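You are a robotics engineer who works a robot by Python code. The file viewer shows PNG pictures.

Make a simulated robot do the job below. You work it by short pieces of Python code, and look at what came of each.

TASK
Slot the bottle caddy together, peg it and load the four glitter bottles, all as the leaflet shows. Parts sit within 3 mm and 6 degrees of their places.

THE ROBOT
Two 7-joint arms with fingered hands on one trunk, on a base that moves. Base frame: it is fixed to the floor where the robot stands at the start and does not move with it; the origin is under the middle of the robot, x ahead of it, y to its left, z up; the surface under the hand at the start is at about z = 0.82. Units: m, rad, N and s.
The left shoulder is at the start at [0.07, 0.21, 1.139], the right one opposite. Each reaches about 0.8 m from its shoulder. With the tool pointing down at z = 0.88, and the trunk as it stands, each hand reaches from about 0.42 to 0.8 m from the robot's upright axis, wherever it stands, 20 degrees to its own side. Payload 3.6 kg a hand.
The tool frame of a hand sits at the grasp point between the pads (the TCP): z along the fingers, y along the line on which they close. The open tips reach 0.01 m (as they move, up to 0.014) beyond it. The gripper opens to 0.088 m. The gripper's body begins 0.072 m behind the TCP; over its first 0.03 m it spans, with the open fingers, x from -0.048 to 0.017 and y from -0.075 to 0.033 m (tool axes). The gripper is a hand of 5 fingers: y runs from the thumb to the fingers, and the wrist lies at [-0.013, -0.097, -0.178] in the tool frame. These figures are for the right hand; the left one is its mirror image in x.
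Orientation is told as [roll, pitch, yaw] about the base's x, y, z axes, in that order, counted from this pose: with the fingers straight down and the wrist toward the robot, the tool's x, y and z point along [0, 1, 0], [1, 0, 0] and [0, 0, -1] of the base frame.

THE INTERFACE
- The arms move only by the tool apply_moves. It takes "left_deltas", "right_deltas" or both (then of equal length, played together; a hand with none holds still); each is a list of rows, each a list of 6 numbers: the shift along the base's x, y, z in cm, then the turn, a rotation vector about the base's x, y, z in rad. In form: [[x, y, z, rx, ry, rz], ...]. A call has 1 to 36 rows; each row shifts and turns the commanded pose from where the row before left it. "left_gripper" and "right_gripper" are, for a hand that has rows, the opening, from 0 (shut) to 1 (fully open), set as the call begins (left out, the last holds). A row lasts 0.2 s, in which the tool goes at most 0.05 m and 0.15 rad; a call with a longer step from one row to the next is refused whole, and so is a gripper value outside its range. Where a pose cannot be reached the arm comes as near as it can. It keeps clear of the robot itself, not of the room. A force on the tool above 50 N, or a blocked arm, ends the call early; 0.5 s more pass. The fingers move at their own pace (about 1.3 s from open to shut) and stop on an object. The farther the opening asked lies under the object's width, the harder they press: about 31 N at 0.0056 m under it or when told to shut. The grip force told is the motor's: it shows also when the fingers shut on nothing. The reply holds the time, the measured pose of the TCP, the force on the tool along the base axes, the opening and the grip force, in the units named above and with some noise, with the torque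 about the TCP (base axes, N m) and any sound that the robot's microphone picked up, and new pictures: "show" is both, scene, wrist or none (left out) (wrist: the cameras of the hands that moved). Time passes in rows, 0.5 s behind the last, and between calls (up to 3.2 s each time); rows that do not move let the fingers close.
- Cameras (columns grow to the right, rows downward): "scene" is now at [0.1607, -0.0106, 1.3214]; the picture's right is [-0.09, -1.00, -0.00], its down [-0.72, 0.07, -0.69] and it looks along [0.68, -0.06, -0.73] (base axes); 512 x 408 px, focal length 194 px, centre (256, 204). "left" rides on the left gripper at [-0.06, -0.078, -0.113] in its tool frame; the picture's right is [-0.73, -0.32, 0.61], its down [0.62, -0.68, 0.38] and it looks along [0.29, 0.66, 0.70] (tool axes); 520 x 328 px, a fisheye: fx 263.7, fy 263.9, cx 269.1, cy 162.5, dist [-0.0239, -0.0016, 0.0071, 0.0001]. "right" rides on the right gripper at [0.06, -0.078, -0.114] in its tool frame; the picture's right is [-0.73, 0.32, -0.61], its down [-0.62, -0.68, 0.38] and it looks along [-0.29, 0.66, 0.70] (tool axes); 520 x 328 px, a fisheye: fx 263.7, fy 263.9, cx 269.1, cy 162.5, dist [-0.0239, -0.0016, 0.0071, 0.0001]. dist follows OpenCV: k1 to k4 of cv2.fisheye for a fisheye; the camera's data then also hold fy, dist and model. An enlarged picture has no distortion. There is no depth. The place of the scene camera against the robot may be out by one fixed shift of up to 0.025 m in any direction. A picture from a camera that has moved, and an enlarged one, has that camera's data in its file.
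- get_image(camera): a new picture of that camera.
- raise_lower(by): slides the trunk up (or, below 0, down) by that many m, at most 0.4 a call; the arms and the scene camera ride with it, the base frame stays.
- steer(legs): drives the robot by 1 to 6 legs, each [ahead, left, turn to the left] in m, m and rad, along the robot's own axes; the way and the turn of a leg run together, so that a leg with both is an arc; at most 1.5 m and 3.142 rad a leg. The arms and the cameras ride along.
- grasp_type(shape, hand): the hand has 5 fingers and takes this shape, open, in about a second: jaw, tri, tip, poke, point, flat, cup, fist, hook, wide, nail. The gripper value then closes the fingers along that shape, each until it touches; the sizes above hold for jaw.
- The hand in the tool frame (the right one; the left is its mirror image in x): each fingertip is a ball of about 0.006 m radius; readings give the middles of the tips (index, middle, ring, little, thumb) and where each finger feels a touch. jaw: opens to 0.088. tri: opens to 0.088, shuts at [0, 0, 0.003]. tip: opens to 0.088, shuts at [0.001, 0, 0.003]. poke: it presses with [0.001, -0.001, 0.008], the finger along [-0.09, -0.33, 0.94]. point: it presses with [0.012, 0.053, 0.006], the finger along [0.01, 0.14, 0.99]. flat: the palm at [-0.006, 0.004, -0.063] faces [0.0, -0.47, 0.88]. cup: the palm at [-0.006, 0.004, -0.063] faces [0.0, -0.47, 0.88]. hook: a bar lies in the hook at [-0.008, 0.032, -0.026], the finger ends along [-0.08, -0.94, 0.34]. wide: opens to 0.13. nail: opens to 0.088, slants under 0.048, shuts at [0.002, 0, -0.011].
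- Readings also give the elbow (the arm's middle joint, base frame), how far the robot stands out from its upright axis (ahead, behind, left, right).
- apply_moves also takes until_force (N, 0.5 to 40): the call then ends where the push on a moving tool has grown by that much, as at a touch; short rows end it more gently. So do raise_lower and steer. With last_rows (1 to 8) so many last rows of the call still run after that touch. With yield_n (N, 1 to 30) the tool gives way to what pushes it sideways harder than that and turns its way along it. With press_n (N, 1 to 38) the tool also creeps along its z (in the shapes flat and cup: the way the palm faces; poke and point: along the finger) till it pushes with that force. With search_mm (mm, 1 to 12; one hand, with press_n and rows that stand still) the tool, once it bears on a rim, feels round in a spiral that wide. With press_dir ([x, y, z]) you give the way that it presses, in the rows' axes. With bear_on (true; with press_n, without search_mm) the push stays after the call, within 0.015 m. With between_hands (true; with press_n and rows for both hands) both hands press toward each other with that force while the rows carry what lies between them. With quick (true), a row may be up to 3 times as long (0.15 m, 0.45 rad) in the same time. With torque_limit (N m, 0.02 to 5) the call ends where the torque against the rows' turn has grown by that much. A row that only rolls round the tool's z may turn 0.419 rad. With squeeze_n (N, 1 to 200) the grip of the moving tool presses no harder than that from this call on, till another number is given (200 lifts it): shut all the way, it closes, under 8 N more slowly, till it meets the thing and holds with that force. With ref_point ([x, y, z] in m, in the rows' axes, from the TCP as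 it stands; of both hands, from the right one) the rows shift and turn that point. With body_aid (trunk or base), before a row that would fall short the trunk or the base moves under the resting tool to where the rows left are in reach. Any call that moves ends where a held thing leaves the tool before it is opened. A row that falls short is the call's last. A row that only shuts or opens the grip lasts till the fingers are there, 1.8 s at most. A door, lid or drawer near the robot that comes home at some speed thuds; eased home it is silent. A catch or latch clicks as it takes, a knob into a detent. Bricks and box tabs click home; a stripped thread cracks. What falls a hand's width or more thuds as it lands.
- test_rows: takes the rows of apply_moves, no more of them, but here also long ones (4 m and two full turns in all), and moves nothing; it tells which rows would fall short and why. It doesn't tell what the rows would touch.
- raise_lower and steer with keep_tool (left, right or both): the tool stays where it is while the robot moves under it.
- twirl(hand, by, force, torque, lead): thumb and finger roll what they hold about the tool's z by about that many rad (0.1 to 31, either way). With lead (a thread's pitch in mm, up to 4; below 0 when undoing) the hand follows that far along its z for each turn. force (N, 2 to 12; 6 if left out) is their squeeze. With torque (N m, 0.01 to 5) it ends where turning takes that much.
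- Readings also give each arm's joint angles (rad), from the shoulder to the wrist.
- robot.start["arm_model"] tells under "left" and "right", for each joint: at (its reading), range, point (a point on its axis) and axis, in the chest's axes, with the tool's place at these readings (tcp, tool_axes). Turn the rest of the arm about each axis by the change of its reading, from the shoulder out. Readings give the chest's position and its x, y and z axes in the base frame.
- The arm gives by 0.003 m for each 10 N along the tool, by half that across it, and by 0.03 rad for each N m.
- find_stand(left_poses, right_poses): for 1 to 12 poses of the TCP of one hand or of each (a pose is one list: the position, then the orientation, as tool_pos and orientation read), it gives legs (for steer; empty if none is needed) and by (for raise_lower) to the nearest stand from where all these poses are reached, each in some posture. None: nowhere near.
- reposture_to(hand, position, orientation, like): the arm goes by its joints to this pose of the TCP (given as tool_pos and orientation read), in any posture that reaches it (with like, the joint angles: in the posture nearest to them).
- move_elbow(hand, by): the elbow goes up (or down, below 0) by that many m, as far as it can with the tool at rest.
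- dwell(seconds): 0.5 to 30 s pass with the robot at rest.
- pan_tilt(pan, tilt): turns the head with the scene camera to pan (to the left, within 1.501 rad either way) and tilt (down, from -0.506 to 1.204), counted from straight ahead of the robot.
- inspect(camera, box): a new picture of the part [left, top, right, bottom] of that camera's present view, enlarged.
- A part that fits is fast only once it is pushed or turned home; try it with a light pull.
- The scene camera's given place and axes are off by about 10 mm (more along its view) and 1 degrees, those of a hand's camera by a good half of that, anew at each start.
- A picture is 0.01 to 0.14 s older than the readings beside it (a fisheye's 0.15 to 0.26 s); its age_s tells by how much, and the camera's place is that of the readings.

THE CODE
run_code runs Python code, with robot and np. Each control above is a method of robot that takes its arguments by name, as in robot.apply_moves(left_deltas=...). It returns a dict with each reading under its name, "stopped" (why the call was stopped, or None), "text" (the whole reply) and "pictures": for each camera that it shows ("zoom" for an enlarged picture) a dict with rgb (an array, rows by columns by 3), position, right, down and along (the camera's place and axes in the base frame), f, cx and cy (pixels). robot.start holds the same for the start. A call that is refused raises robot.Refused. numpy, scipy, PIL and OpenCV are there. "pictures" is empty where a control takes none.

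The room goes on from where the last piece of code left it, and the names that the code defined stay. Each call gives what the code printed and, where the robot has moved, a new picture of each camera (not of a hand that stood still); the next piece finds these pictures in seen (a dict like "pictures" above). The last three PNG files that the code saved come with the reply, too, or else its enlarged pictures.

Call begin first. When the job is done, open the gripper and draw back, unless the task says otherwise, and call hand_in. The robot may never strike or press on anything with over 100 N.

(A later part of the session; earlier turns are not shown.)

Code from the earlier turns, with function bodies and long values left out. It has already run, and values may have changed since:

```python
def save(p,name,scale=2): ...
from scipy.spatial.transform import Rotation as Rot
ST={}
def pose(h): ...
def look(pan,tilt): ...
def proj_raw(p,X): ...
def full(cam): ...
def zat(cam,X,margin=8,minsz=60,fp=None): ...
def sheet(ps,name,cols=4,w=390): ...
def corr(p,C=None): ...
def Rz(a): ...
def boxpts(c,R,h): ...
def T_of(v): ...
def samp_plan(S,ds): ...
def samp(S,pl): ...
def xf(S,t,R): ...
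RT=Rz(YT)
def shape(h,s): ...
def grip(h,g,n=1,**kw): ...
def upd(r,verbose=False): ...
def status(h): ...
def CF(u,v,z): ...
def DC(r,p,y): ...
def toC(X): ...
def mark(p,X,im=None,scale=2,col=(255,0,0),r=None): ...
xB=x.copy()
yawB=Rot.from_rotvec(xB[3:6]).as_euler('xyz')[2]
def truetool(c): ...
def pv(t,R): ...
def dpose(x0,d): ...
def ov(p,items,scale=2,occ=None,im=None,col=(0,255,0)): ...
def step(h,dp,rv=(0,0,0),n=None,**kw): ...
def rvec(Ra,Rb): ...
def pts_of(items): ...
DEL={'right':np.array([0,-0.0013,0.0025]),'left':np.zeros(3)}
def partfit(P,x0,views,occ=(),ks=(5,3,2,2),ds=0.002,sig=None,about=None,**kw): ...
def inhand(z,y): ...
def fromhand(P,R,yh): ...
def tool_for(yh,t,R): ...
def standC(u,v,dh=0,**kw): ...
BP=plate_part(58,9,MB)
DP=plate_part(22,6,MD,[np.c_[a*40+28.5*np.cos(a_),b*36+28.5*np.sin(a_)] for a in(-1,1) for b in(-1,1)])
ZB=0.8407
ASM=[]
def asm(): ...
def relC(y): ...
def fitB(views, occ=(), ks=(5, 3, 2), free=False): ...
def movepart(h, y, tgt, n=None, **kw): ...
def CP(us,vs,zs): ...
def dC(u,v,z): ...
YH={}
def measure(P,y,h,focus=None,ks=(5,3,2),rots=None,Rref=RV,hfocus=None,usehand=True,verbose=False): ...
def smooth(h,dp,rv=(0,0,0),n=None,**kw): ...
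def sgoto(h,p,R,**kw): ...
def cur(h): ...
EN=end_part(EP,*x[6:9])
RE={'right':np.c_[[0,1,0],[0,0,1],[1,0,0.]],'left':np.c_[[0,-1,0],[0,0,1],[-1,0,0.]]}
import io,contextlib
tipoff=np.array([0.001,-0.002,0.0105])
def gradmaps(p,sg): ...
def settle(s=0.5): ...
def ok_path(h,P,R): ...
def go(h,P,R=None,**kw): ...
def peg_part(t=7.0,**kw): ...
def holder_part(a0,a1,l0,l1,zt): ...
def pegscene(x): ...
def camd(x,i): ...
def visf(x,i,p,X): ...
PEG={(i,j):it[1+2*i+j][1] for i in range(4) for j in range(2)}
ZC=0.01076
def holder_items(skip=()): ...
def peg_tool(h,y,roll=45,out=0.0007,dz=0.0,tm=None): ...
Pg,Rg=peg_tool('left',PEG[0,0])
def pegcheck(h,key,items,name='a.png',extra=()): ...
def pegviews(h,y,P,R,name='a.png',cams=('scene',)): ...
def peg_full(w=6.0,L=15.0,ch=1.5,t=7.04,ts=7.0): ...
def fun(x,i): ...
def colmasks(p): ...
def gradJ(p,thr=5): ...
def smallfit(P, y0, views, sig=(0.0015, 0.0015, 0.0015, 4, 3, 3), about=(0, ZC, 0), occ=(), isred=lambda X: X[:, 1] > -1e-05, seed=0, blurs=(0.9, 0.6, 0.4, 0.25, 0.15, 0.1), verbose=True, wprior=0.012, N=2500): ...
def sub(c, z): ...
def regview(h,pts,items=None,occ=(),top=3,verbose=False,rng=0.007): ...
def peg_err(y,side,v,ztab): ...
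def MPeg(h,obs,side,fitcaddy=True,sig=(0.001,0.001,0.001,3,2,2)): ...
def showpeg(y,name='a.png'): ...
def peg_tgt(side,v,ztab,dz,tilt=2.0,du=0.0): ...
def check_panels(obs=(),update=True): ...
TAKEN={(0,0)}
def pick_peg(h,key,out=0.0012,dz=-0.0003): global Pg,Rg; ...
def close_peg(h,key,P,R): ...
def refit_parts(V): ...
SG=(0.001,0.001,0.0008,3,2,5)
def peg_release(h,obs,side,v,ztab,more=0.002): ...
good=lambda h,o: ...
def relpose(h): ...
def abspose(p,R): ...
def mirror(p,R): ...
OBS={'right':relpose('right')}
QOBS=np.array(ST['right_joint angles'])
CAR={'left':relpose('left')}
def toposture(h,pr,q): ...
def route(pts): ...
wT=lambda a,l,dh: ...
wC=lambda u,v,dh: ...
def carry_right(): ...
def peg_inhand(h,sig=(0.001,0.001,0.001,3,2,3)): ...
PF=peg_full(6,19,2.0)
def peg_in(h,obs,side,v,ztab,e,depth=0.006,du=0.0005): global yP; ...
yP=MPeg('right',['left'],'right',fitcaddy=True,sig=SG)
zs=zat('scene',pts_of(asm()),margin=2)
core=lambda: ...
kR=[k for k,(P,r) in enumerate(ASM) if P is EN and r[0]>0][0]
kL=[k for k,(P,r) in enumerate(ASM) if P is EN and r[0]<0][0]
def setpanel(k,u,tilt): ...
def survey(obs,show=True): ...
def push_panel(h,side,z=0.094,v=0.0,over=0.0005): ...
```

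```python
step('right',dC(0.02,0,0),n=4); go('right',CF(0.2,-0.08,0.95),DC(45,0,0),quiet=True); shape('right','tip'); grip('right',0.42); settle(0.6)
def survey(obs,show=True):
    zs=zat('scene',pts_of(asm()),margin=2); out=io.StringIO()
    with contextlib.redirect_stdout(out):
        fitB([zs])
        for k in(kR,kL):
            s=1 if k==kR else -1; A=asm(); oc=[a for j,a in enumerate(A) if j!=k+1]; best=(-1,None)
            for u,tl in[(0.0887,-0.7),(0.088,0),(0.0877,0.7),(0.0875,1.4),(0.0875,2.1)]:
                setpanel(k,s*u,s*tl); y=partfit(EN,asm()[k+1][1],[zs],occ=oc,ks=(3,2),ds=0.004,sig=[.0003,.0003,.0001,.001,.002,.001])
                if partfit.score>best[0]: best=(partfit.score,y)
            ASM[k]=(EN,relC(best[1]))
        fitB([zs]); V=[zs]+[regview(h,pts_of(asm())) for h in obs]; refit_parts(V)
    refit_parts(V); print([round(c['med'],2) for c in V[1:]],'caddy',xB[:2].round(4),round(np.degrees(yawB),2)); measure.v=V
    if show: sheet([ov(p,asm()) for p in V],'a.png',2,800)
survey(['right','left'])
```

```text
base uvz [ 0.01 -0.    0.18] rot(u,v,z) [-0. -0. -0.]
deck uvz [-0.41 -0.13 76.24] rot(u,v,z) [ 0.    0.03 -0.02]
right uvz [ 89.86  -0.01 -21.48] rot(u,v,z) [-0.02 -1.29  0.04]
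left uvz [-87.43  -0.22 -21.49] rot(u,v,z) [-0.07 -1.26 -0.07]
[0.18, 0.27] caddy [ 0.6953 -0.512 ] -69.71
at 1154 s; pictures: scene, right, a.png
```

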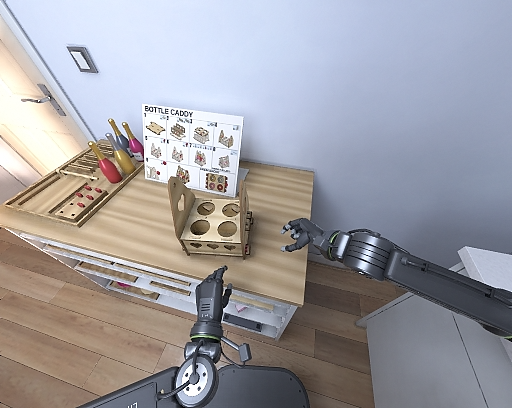

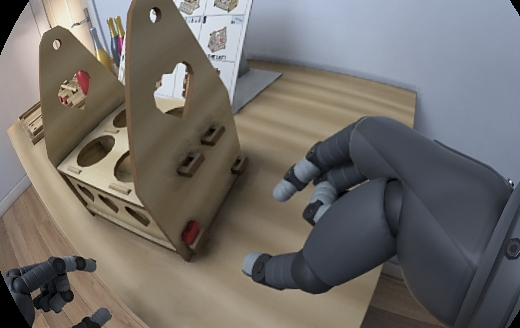

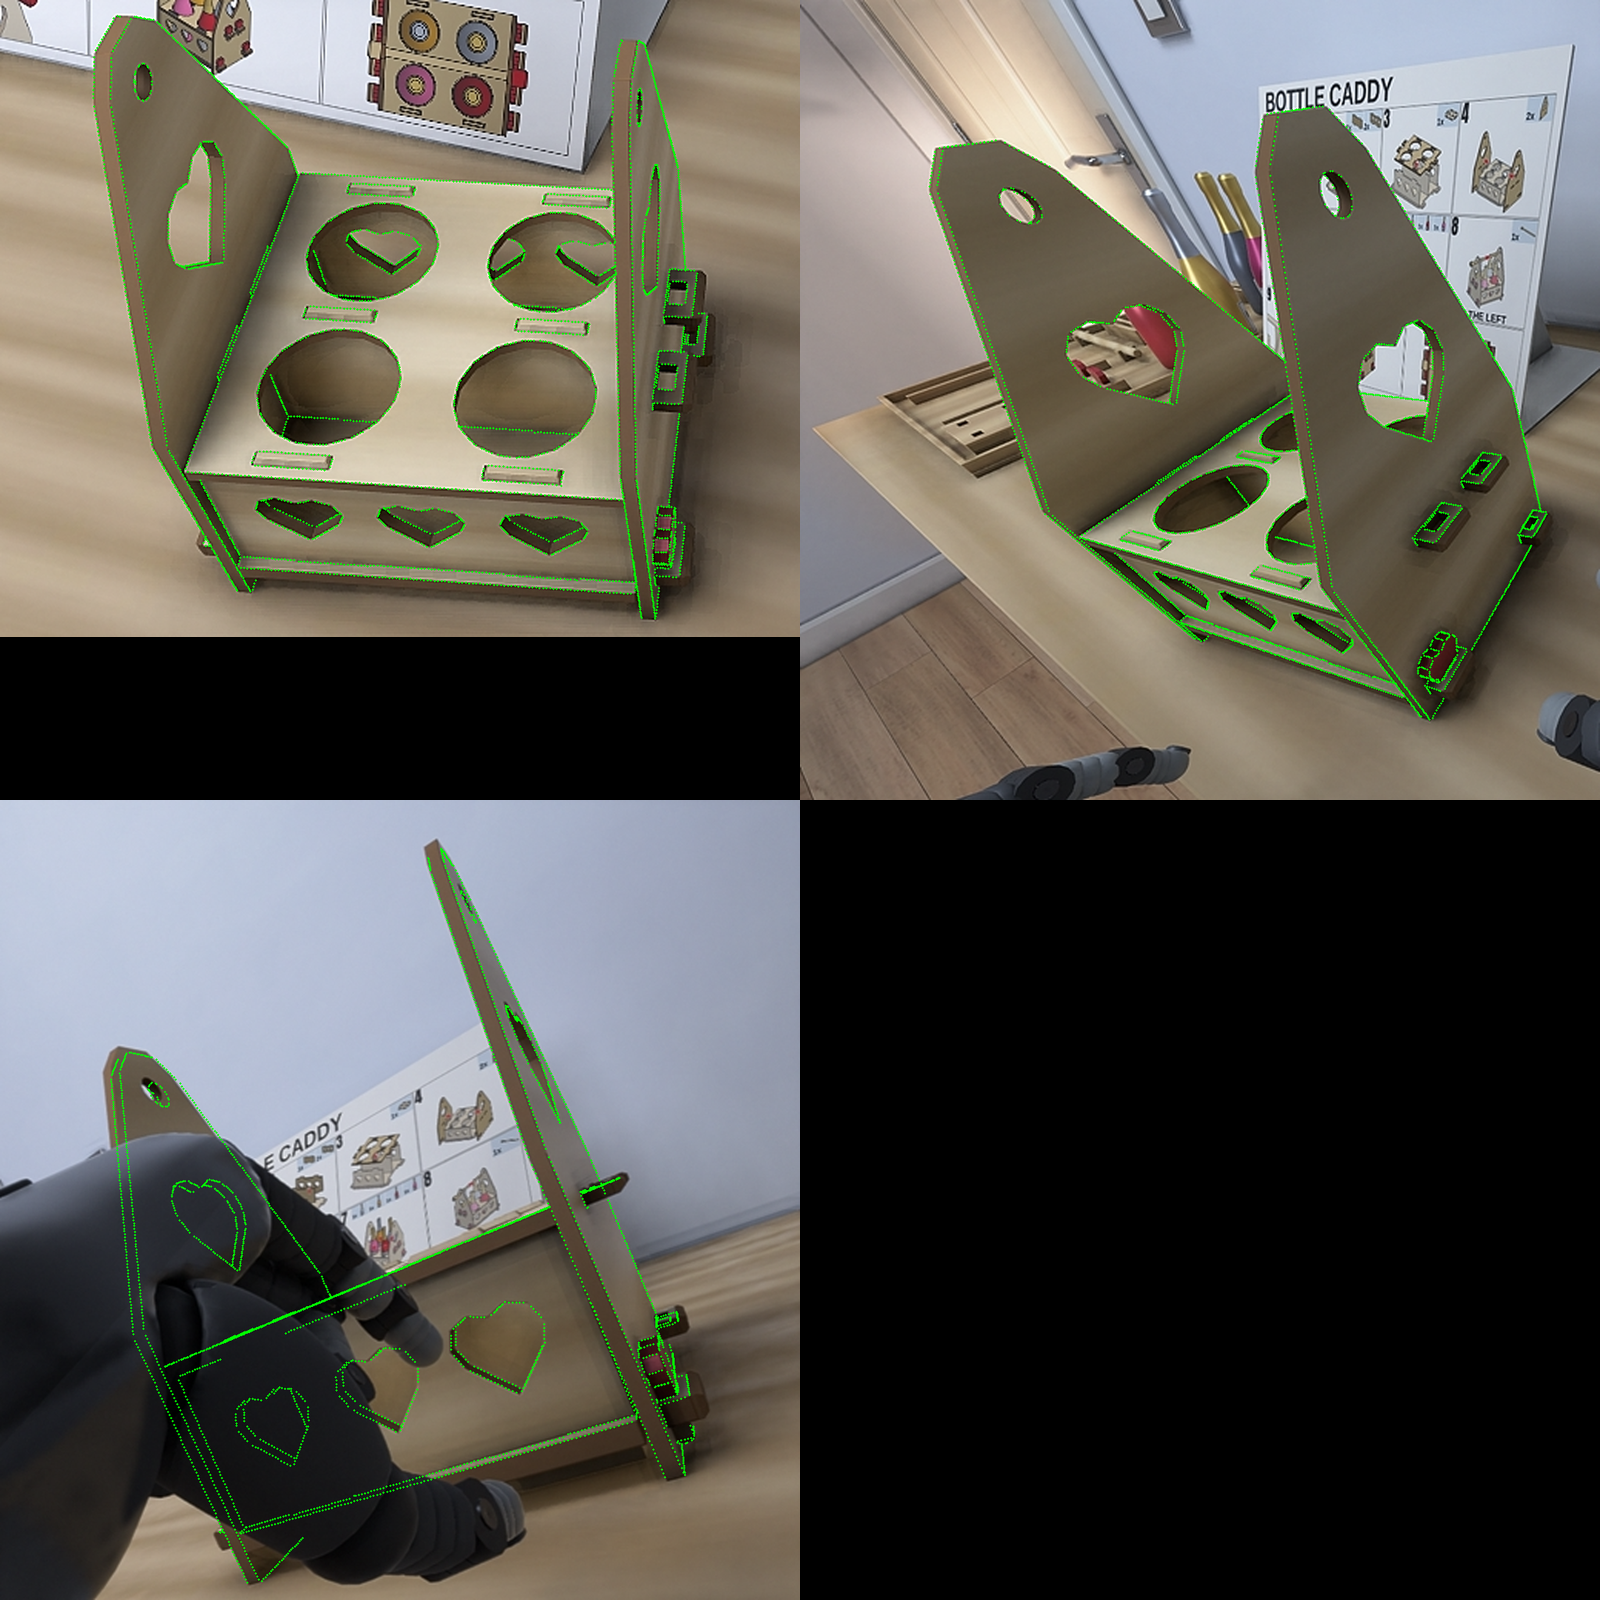

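```python
go('right',CF(0.33,-0.10,0.96),quiet=True); standC(0.0,-0.56,0); look(0,0.85)
go('left',CF(-0.19,-0.16,0.94),DC(-45,-10,0),quiet=True); print(ST['left_joint angles'])
shape('left','poke'); shape('right','poke')
TO={'right':tipoff,'left':tipoff*[-1,1,1]+(DEL['left']-DEL['right'])}
with contextlib.redirect_stdout(io.StringIO()): fitB([zat('scene',pts_of(asm()),margin=2)])
def poke_pos(h,s,u,v,z):
    Rp=DC(s*58,0,0); return CF(s*u,v,ZB+z)-Rp@TO[h],Rp
for h,s in(('left',-1),('right',1)):
    go(h,*poke_pos(h,s,0.16,0,0.05),quiet=True); go(h,*poke_pos(h,s,0.112,0,0.036),quiet=True); print(ST[h+'_joint angles'])
settle(0.7)
def tiptrue(h,s):
    c=regview(h,CP([s*0.11,s*0.0],[-0.08,0.08],[-0.02,0.2])); P,R=truetool(c); t=toC(P+R@TO[h])-[0,0,ZB]; print(h,'tip',np.round(t*1e3,1),round(c['med'],2)); return t
tl=tiptrue('left',-1); tr=tiptrue('right',1)
zs=zat('scene',np.r_[pts_of(asm()),CP([-0.15,0.15],[0],[0.03])],margin=2); save(mark(zs,np.array([CF(*(t+[0,0,ZB])) for t in(tl,tr)]),im=ov(zs,asm())),'a.png',1)
```

```text
edge clearance 0.389
base [ 0.1729 -0.7071  0.356 ] asked [ 0.17   -0.7062  0.3541]
[0.145, 1.405, -0.857, 2.232, -0.3, -0.183, 2.238]
[0.997, 0.85, -1.621, 1.468, 0.175, 0.134, 2.192]
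[0.7, 0.824, -1.166, 1.471, 2.049, -0.239, 0.108]
left tip [-112.1    3.3   36.6] 0.22
right tip [115.5   3.7  37.4] 0.18
at 1171 s; pictures: scene, right, left, a.png
```

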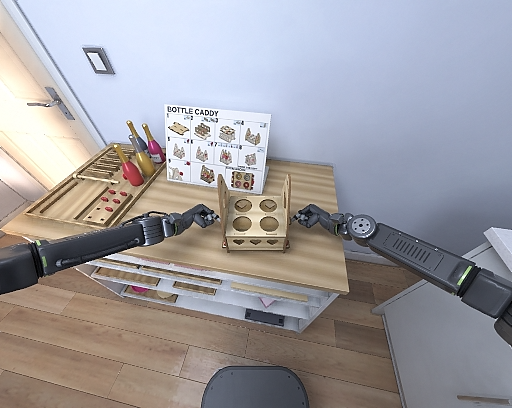

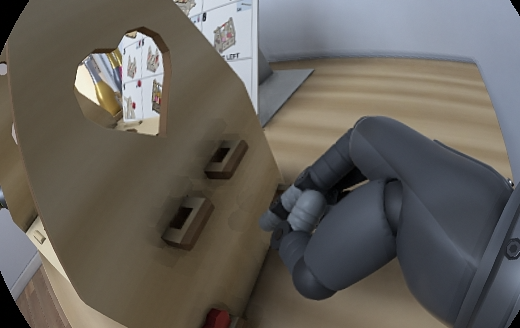

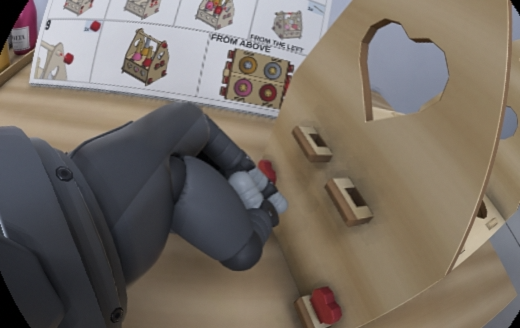

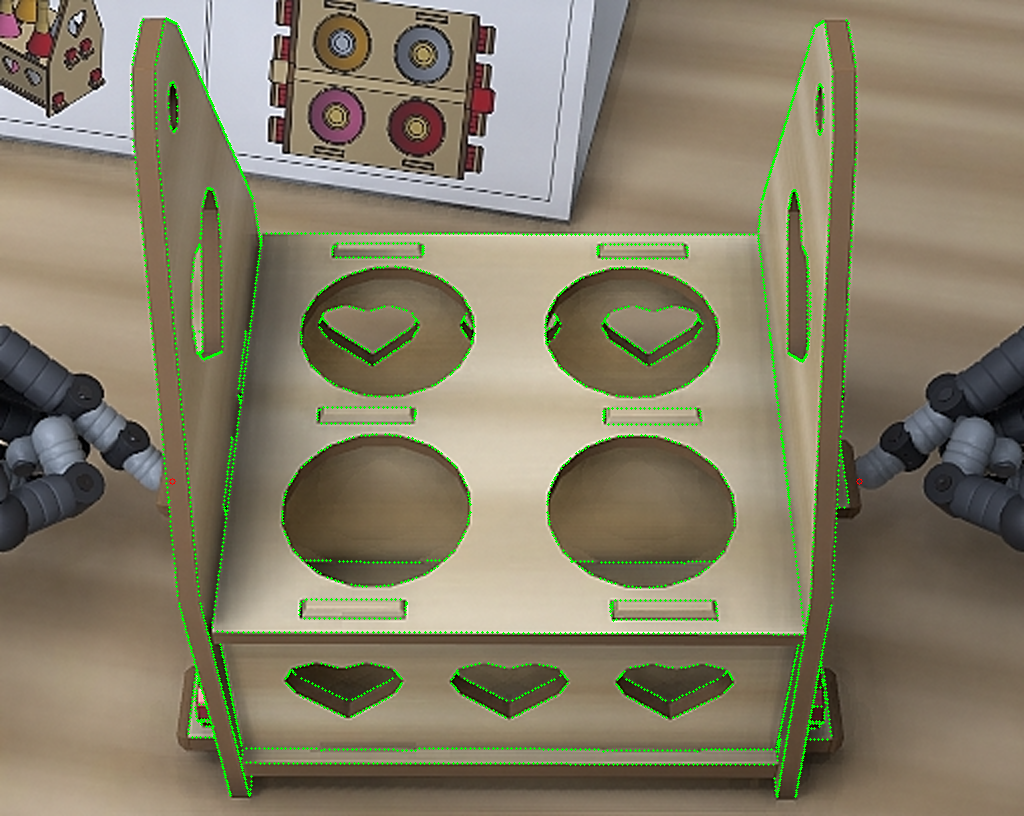

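```python
def both(dl,dr,n,**kw):
    return upd(robot.apply_moves(left_deltas=[[float(x) for x in np.r_[np.array(dl)*100/n,0,0,0]]]*n,right_deltas=[[float(x) for x in np.r_[np.array(dr)*100/n,0,0,0]]]*n,**kw))
def FC(h): return np.round(np.array(ST[h+'_mean force'] or ST[h+'_force'])@Rz(yawB),1)
both(dC(-0.097-tl[0],-tl[1],0),dC(0.097-tr[0],-tr[1],0),6,until_force=3); settle(0.7); print(FC('left'),FC('right'))
tl=tiptrue('left',-1); tr=tiptrue('right',1)
for k in range(9):
    fl,fr=-FC('left')[0],FC('right')[0]
    if min(fl,fr)>3.5 or max(fl,fr)>7: break
    dl=0.001 if fl<fr+1 else 0; dr=0.001 if fr<fl+1 else 0
    both(dC(dl,0,0),dC(-dr,0,0),2); settle(0.7); print(dl,dr,FC('left'),FC('right'))
survey([])
```

```text
[-0.1  0.2 -0.4] [ 0.1  0.2 -0. ]
left tip [-96.8   0.7  36.8] 0.18
right tip [97.6  0.8 36.8] 0.17
0.001 0.001 [-0.1  0.2  0.1] [0.3 0.3 0.3]
0.001 0.001 [-0.3  0.1 -0.1] [0.2 0.1 0.2]
0.001 0.001 [ 0.   0.  -0.1] [1.4 0.3 0. ]
0.001 0 [-2.  -0.4  0.2] [ 1.5  0.4 -0.2]
0.001 0.001 [-4.9 -0.8  1.6] [ 4.8  0.3 -1.2]
base uvz [-0.01 -0.   -0.  ] rot(u,v,z) [-0.  0. -0.]
deck uvz [-0.4  -0.45 76.69] rot(u,v,z) [0.   0.03 0.04]
right uvz [ 88.11  -0.29 -21.5 ] rot(u,v,z) [-0.12 -0.29  0.02]
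left uvz [-88.06  -0.2  -21.51] rot(u,v,z) [-0.03 -0.25  0.02]
[] caddy [ 0.6952 -0.512 ] -69.73
at 1182 s; pictures: scene, right, left, a.png
```

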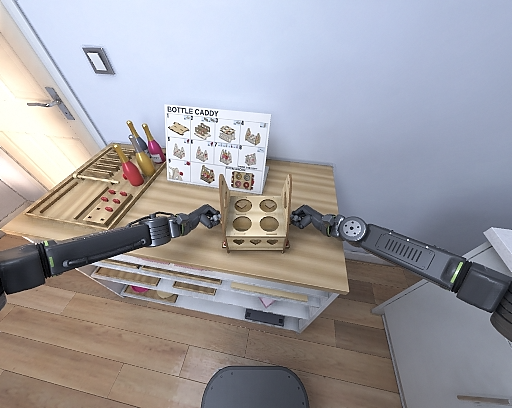

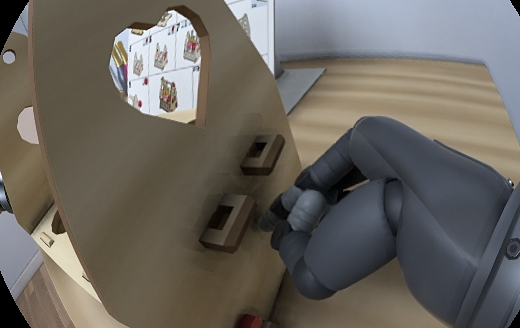

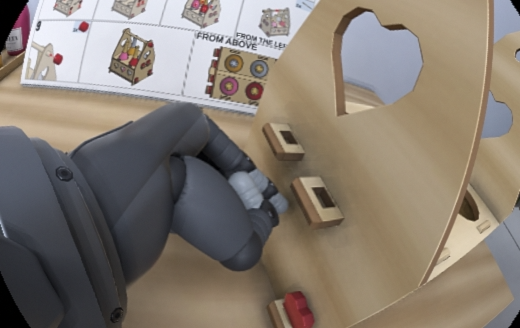

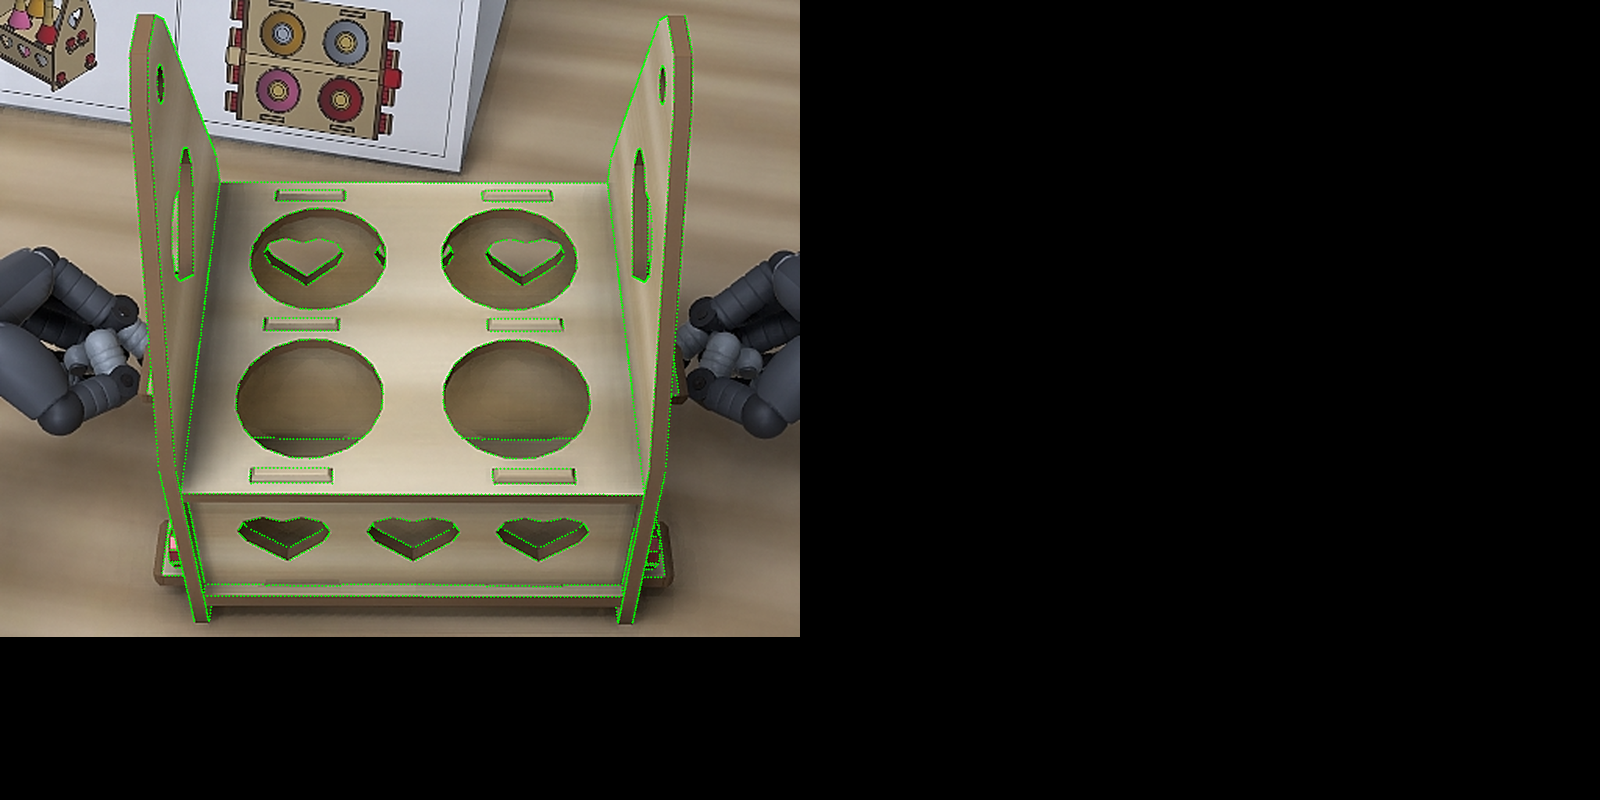

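```python
both(dC(-0.02,0,0),dC(0.02,0,0),5); both(dC(-0.07,-0.03,0.04),dC(0.07,-0.03,0.04),4); settle(0.5); survey([],show=False)
shape('left','tip'); shape('right','tip'); grip('left',0.4); grip('right',0.42)
go('left',CF(-0.2,-0.16,0.93),quiet=True); go('right',CF(0.2,-0.14,0.95),quiet=True)
route([wC(0,-0.72,0)])
OBS['left']=(OBS['left'][0]+[0.005,-0.025,0],OBS['left'][1])
toposture('right',(CAR['right'][0]+[0,-0.1,0],CAR['right'][1]),np.array([0.52,1.28,-1.07,2.29,0.56,-0.45,1.6])); toposture('left',OBS['left'],QOBS)
def peg_tool(h,y,roll=41,out=0.0007,dz=0.0,yaw=0.0):
    t,R=T_of(y); s=1 if h=='right' else -1
    c,sn=np.cos(np.radians(roll)),np.sin(np.radians(roll))
    z=R@np.array([0,-c,-sn]); yy=s*R[:,0]; Rt=Rot.from_rotvec(R[:,1]*np.radians(s*yaw)).as_matrix()@np.c_[np.cross(yy,z),yy,z]
    return t+R@[0,ZC+dz,out]-Rt@(np.array([0,0,0.003])+DEL[h]),Rt
def pick_peg(h,key,**kw):
    global Pg,Rg
    items=holder_items(TAKEN); Pg,Rg=peg_tool(h,PEG[key],**kw)
    go(h,Pg+[0,0,0.075],Rg,grip=0.42,quiet=True); go(h,Pg+[0,0,0.028],Rg,quiet=True)
    P,R=pegcheck(h,key,items)
    step(h,Pg+[0,0,0.014]-P,rvec(R,Rg),n=4); P,R=pegcheck(h,key,items)
    assert np.linalg.norm((P-Pg)[:2])<0.003
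    r=step(h,Pg-P,n=5,until_force=3); assert not r['stopped'],r['stopped']
    P,R=pegcheck(h,key,items)
    for k in range(3):
        if np.abs((P-Pg)@RT*[1.3,0.5,1]).max()<0.0006: break
        step(h,Pg-P,n=2); P,R=pegcheck(h,key,items)
    pegviews(h,PEG[key],P,R); return P,R
def to_holder_right():
    look(-0.45,0.8); route([wT(-0.70,0.1,-6),wT(-0.56,0.28,-12)])
to_holder_right(); P,R=pick_peg('right',(1,1),out=0.0021,dz=-0.0005,yaw=1.5)
```

```text
base uvz [-0.01 -0.   -0.  ] rot(u,v,z) [-0.    0.    0.01]
deck uvz [-0.4  -0.48 76.69] rot(u,v,z) [-0.    0.03  0.01]
right uvz [ 88.01  -0.26 -21.5 ] rot(u,v,z) [-0.09  0.11  0.03]
left uvz [-88.08  -0.28 -21.52] rot(u,v,z) [-0.05 -0.21  0.02]
[] caddy [ 0.6951 -0.5122] -69.71
right [0.4597, -0.7442, 0.9591] [45.4 -0.1 19.9] [0.499, 1.251, -1.025, 2.271, 0.597, -0.464, 1.55] elbow [0.323, -1.1751, 1.1409]
right [ 0.5   1.25 -1.02  2.27  0.6  -0.46  1.55]
left [0.3362, -0.5411, 0.8845] [-25.9 -44.9  41.8] [-0.138, 0.641, -1.051, 2.115, -1.342, -1.154, 1.946] elbow [-0.0646, -0.3943, 0.979]
left [-0.14  0.64 -1.05  2.12 -1.34 -1.15  1.95]
med 0.19 err [-0.5  2.8 27. ] [0.12 0.07 0.05] tips in peg [[22.3, 37.0, 2.1], [-27.5, 37.3, 3.3]]
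med 0.19 err [ 0.4 -0.4 14.3] [0.08 0.09 0.06] tips in peg [[25.5, 24.4, 1.1], [-24.3, 24.6, 2.4]]
med 0.19 err [-0.4 -0.4 -0.2] [0.11 0.06 0.07] tips in peg [[25.4, 9.8, 1.9], [-24.3, 10.2, 3.2]]
at 1222 s; pictures: scene, right, left, a.png
```

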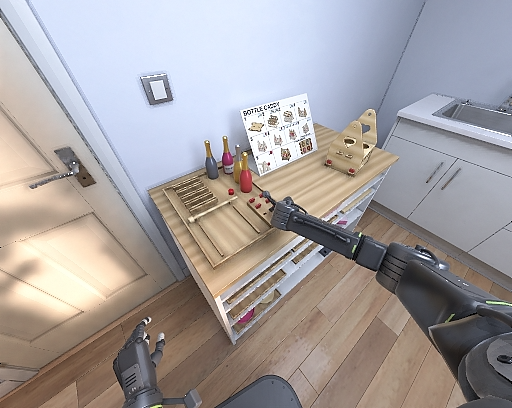

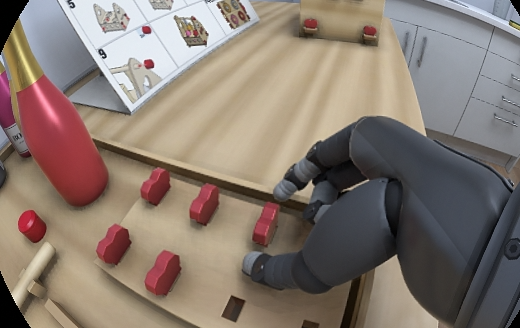

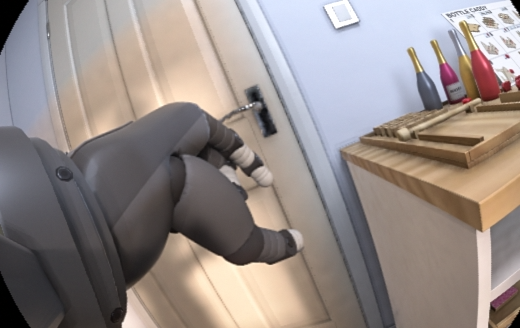

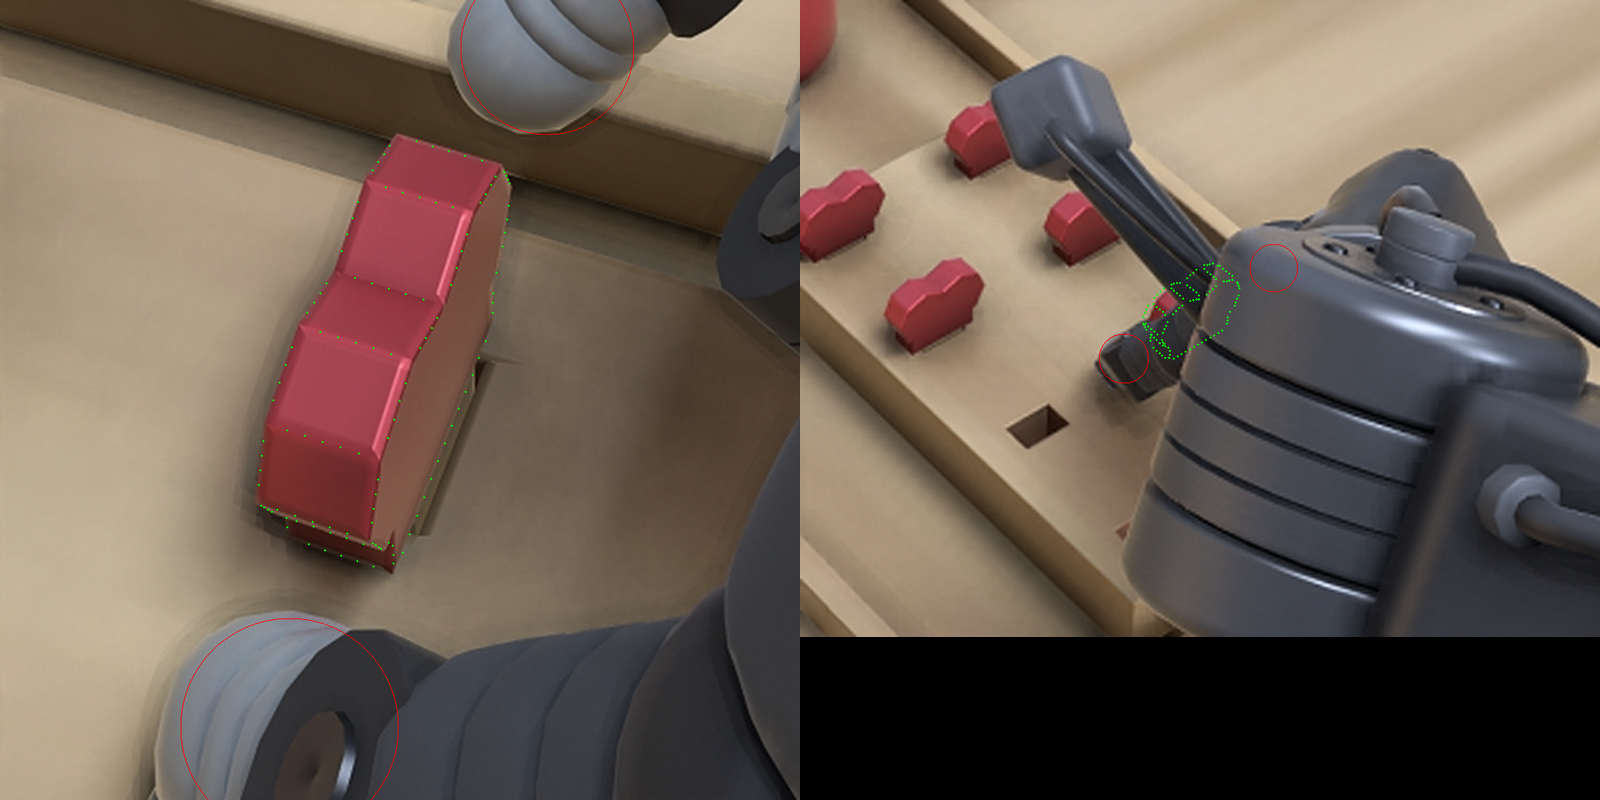

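```python
def peg_inhand(h,sig=(0.001,0.001,0.001,3,2,4),starts=(0,)):
    z=zat(h,boxpts(pose(h)[0],np.eye(3),[0.014]*3),margin=2); P,R=truetool(corr(z)); y0=fromhand(P,R,YH[h]); best=(-9,None)
    for dy in starts:
        y=smallfit(PF,dpose(y0,np.r_[T_of(y0)[1][:,1]*dy,0,0,0]),[z],sig=sig,verbose=False); y=smallfit(PF,y,[z],sig=sig,verbose=False)
        t,Ry=T_of(y); B=((P+(np.array([[0,0.016,0.003],[0,-0.016,0.003]])+DEL[h])@R.T)-t)@Ry
        sc=smallfit.score-0.02*(B[:,0].mean()*1e3)**2
        if sc>best[0]: best=(sc,y,B)
    y=best[1]; YH[h]=inhand(z,y)
    print('score %.2f balls in peg'%best[0],np.round(best[2]*1e3,1).tolist(),'gap',ST[h+'_finger_gap'],'grip',ST[h+'_gripper_force']); save(ov(z,[(PF,y)]),'b.png',0.6); return y
def close_peg(h,key,P,R):
    YH[h]=pv(R.T@(T_of(PEG[key])[0]-P),R.T@T_of(PEG[key])[1])
    r=grip(h,0.0,n=3,squeeze_n=4); settle(0.6); status(h); assert not r['stopped'] and ST[h+'_finger_gap']>0.011
    r=smooth(h,[0,0,0.03],n=8,until_force=4); assert not r['stopped'],r['stopped']; TAKEN.add(key)
    smooth(h,[0,0,0.04],n=6); settle(0.5); peg_inhand(h,starts=(0,0.004,0.008))
def approach_peg(h,obs,side,v,ztab,tilt=5):
    global yP
    Pt,Rt=tool_for(YH[h],*T_of(peg_tgt(side,v,ztab,0.014,tilt=tilt,du=0.024))); assert ok_path(h,Pt,Rt)[0]; sgoto(h,Pt,Rt,n=16); settle(0.7)
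    peg_inhand(h)
    yP=MPeg(h,obs,side,sig=SG); yP=MPeg(h,obs,side,fitcaddy=False,sig=SG); peg_err(yP,side,v,ztab)
    movepart(h,yP,peg_tgt(side,v,ztab,0.006,tilt=tilt,du=0.004),n=8); settle(0.7)
    yP=MPeg(h,obs,side,fitcaddy=False,sig=SG); e,a=peg_err(yP,side,v,ztab); showpeg(yP); return e,a
close_peg('right',(1,1),P,R); carry_right(); peg_inhand('right',starts=(0,0.004))
print(toC(pose('left')[0]),toC(pose('right')[0]),toC(corr(full('left'))['position']))
e,a=approach_peg('right',['left'],'right',0.058,0)
```

```text
right pos [0.5765 0.0046 0.8572] ori [ 41.1  -0.2 -79.6] F [0.04, -0.01, 0.01] T [-0.01, 0.0, -0.03] gap 0.0205 grip 4.3 touch [[0.0015, 0.0134, 0.0024], None, None, None, [0.0008, -0.0131, 0.0011]]
score 0.59 balls in peg [[16.6, 7.2, 2.1], [-15.4, 7.4, 1.9]] gap 0.022 grip 4.1
right err [ 0.9 -1.6 -0.7] 0.21 q [0.456, 1.262, -0.986, 2.271, 0.623, -0.452, 1.518]
edge clearance 0.338
base [ 0.2383 -0.8322  0.35  ] asked [ 0.2419 -0.829   0.3542]
score 0.62 balls in peg [[15.5, 6.9, 2.7], [-16.5, 7.3, 2.0]] gap 0.0217 grip 4.3
[ 0.0469 -0.1639  0.8861] [ 0.2832 -0.1207  0.9578] [ 0.1003 -0.3045  0.9187]
right err [-1.7  0.1  1.1] 0.33 q [0.808, 0.447, -1.171, 1.393, 0.747, -0.501, 1.246]
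score 0.59 balls in peg [[14.9, 7.3, 2.9], [-17.1, 7.0, 2.1]] gap 0.0186 grip 4.3
smallfit d [-1.13  1.63  0.44] [ 0.8 -1.2 -1.4] score [0.58, 0.59]
reg [(0.16, 1062), (0.28, 1391)] caddy [0. 0.] F [ 0.08 -0.17  0.35] grip 4.3 tips in peg [[18.2, 6.2, 2.2], [-17.8, 4.9, 2.1]]
smallfit d [-0.09  0.11  0.06] [ 0.1 -0.3  0.2] score [0.57, 0.61]
reg [(0.16, 1075), (0.28, 1342)] caddy [0. 0.] F [ 0.08 -0.17  0.35] grip 4.3 tips in peg [[18.2, 6.0, 2.0], [-17.7, 4.8, 2.1]]
tip err u,v,z [25.2   0.13 16.69] rot(u,v,z) [-2.9  5.  -1.3] head u 123.4
smallfit d [ 0.1  -0.01  0.05] [-0.   0.6 -0.9] score [0.59, 0.63]
reg [(0.18, 1070), (0.29, 1371)] caddy [0. 0.] F [-0.23  0.07 -0.02] grip 3.9 tips in peg [[18.2, 6.3, 2.2], [-17.8, 4.6, 1.9]]
tip err u,v,z [ 5.32 -1.57  5.94] rot(u,v,z) [-1.1  5.1  0.9] head u 103.6
at 1252 s; pictures: scene, right, left, b.png, a.png
```

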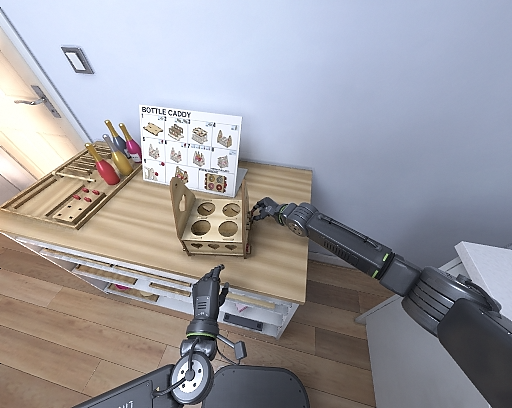

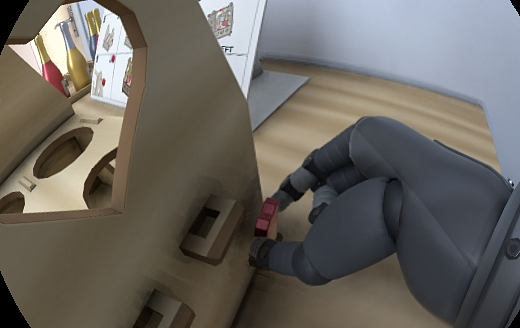

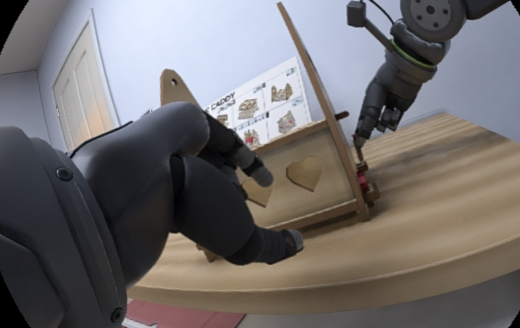

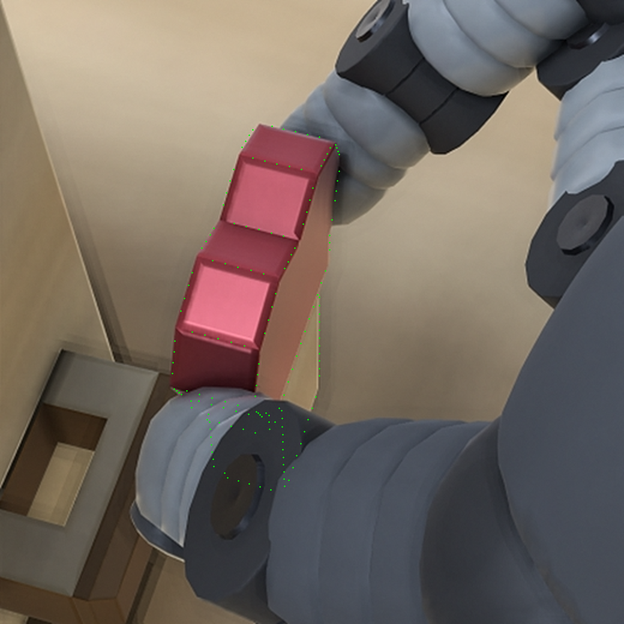

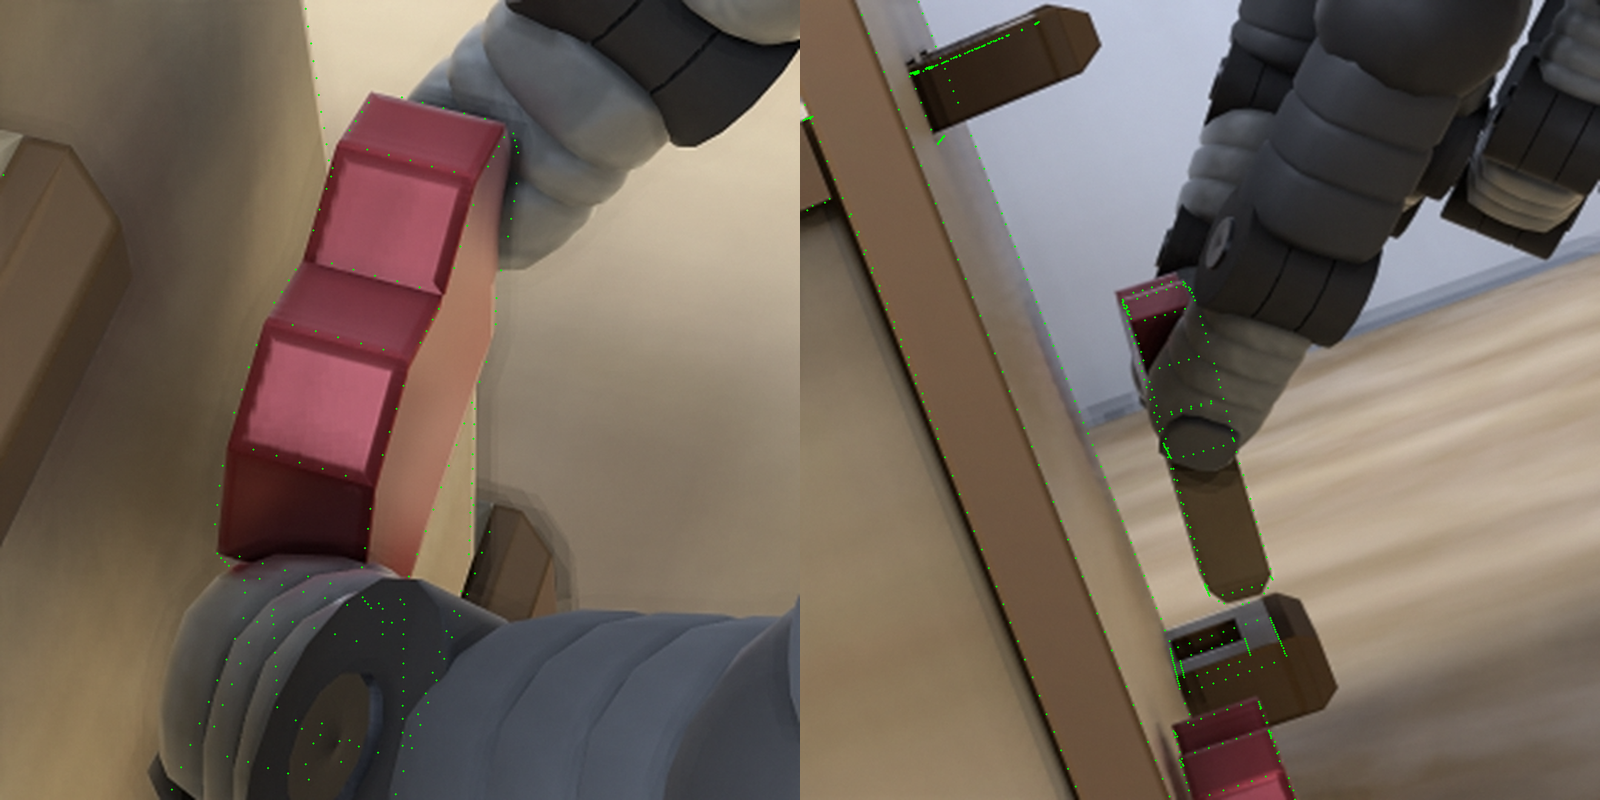

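```python
def local_z(c,side,v,ztab,occ=()):
    s=1 if side=='right' else -1; P,y=[a for a in asm() if a[0] is (BP if ztab<0.03 else DP)][0]
    X,Tn=samp(xf(P.S,*T_of(y)),samp_plan(xf(P.S,*T_of(y)),0.0007)); Q=toC(X); ok=(s*Q[:,0]>0.0925)&(abs(Q[:,1]-v)<0.016)&(abs(Q[:,2]-ZB-ztab)<0.002)
    Tn=Tn/np.linalg.norm(Tn,axis=1)[:,None]; ok&=abs(Tn@dC(1,0,0))>0.9; C=np.array(c['position'])
    for Pp,w in list(occ)+[a for a in asm() if a[0] is PF or a[0] is EN]: ok&=~Pp.hides(w,X,C)
    X,Tn=X[ok],Tn[ok]
    if len(X)<12: return c
    G=gradmaps(c,1.0); H_,W_=G.shape[:2]; sc=[]; dz=np.arange(-0.0025,0.00251,0.0001)
    for d in dz:
        uv=proj_raw(c,X+[0,0,d]); t=proj_raw(c,X+[0,0,d]+Tn*1e-4)-uv; t/=np.linalg.norm(t,axis=1)[:,None]; n=np.c_[-t[:,1],t[:,0]]
        g=G[np.clip(uv[:,1].astype(int),0,H_-1),np.clip(uv[:,0].astype(int),0,W_-1)]; sc.append((g[:,0]*n[:,0]**2+2*g[:,1]*n[:,0]*n[:,1]+g[:,2]*n[:,1]**2).mean())
    d=dz[np.argmax(np.array(sc)-10*abs(dz))]; local_z.d=round(d*1e3,1); q=dict(c); q['position']=C-[0,0,d]; return q
TAB=None
def MPeg(h,obs,side,fitcaddy=True,sig=(0.001,0.001,0.001,3,2,2)):
    s=1 if side=='right' else -1; x0=xB.copy(); local_z.d=None
    if fitcaddy:
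        with contextlib.redirect_stdout(io.StringIO()): fitB([zat('scene',pts_of(asm()),margin=2)])
    y=cur(h); box=CP([s*0.11,s*0.0],[-0.08,0.08],[-0.02,0.16])
    ch=regview(h,box); y=fromhand(*truetool(ch),YH[h]); pts=pts_of([(PF,y)]); V=[sub(ch,zat(h,pts,margin=5))]; C=[ch]
    if TAB: pts=np.r_[pts,CP([s*0.09,s*0.105],[TAB[0]-0.013,TAB[0]+0.013],[TAB[1]])]
    for o in obs:
        co=regview(o,CP([s*0.11,-s*0.05],[-0.08,0.06],[-0.02,0.12])); c=sub(co,zat(o,pts,margin=4,minsz=50)); C.append(co)
        V.append(local_z(c,side,*TAB,occ=[(PF,y)]) if TAB and TAB[1]<0.03 else c)
    y=smallfit(PF,y,V,occ=asm(),sig=sig,verbose=False); P,R=truetool(ch); t,Ry=T_of(y); YH[h]=pv(R.T@(t-P),R.T@Ry); MPeg.v=V; MPeg.c=C; MPeg.tool=(P,R)
    print('reg',[round(c['med'],2) for c in C],'dz',local_z.d,'sc',smallfit.per,'caddy',np.round((xB-x0)[:2]*1e3,1),'F',FC(h),'grip',ST[h+'_gripper_force'],'tips',np.round(((P+(np.array([[0,0.018,0.003],[0,-0.018,0.003]])+DEL[h])@R.T)-t)@Ry*1e3,1).tolist()); return y
TAB=(0.058,0)
yP=MPeg('right',['left'],'right',fitcaddy=False,sig=SG); e,a=peg_err(yP,'right',0.058,0)
step('right',-dC(*(e-[0.0015,0,0.0035])),n=3); settle(0.7)
yP=MPeg('right',['left'],'right',fitcaddy=False,sig=SG); e,a=peg_err(yP,'right',0.058,0); showpeg(yP)
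```

```text
reg [0.18, 0.29] dz 2.3 sc [0.62, 0.6] caddy [0. 0.] F [-0.2  0.1 -0. ] grip 3.9 tips [[17.2, 7.6, 2.4], [-18.8, 6.3, 2.0]]
tip err u,v,z [ 5.22 -0.2   4.43] rot(u,v,z) [-0.3  4.6  0.9] head u 103.2
reg [0.18, 0.28] dz 2.3 sc [0.58, 0.64] caddy [0. 0.] F [-0.3 -0.1 -0. ] grip 4.4 tips [[17.7, 7.0, 2.2], [-18.3, 6.6, 2.1]]
tip err u,v,z [ 1.1  -0.15  3.15] rot(u,v,z) [1.1 5.  0.5] head u 99.3
at 1254 s; pictures: scene, right, a.png
```

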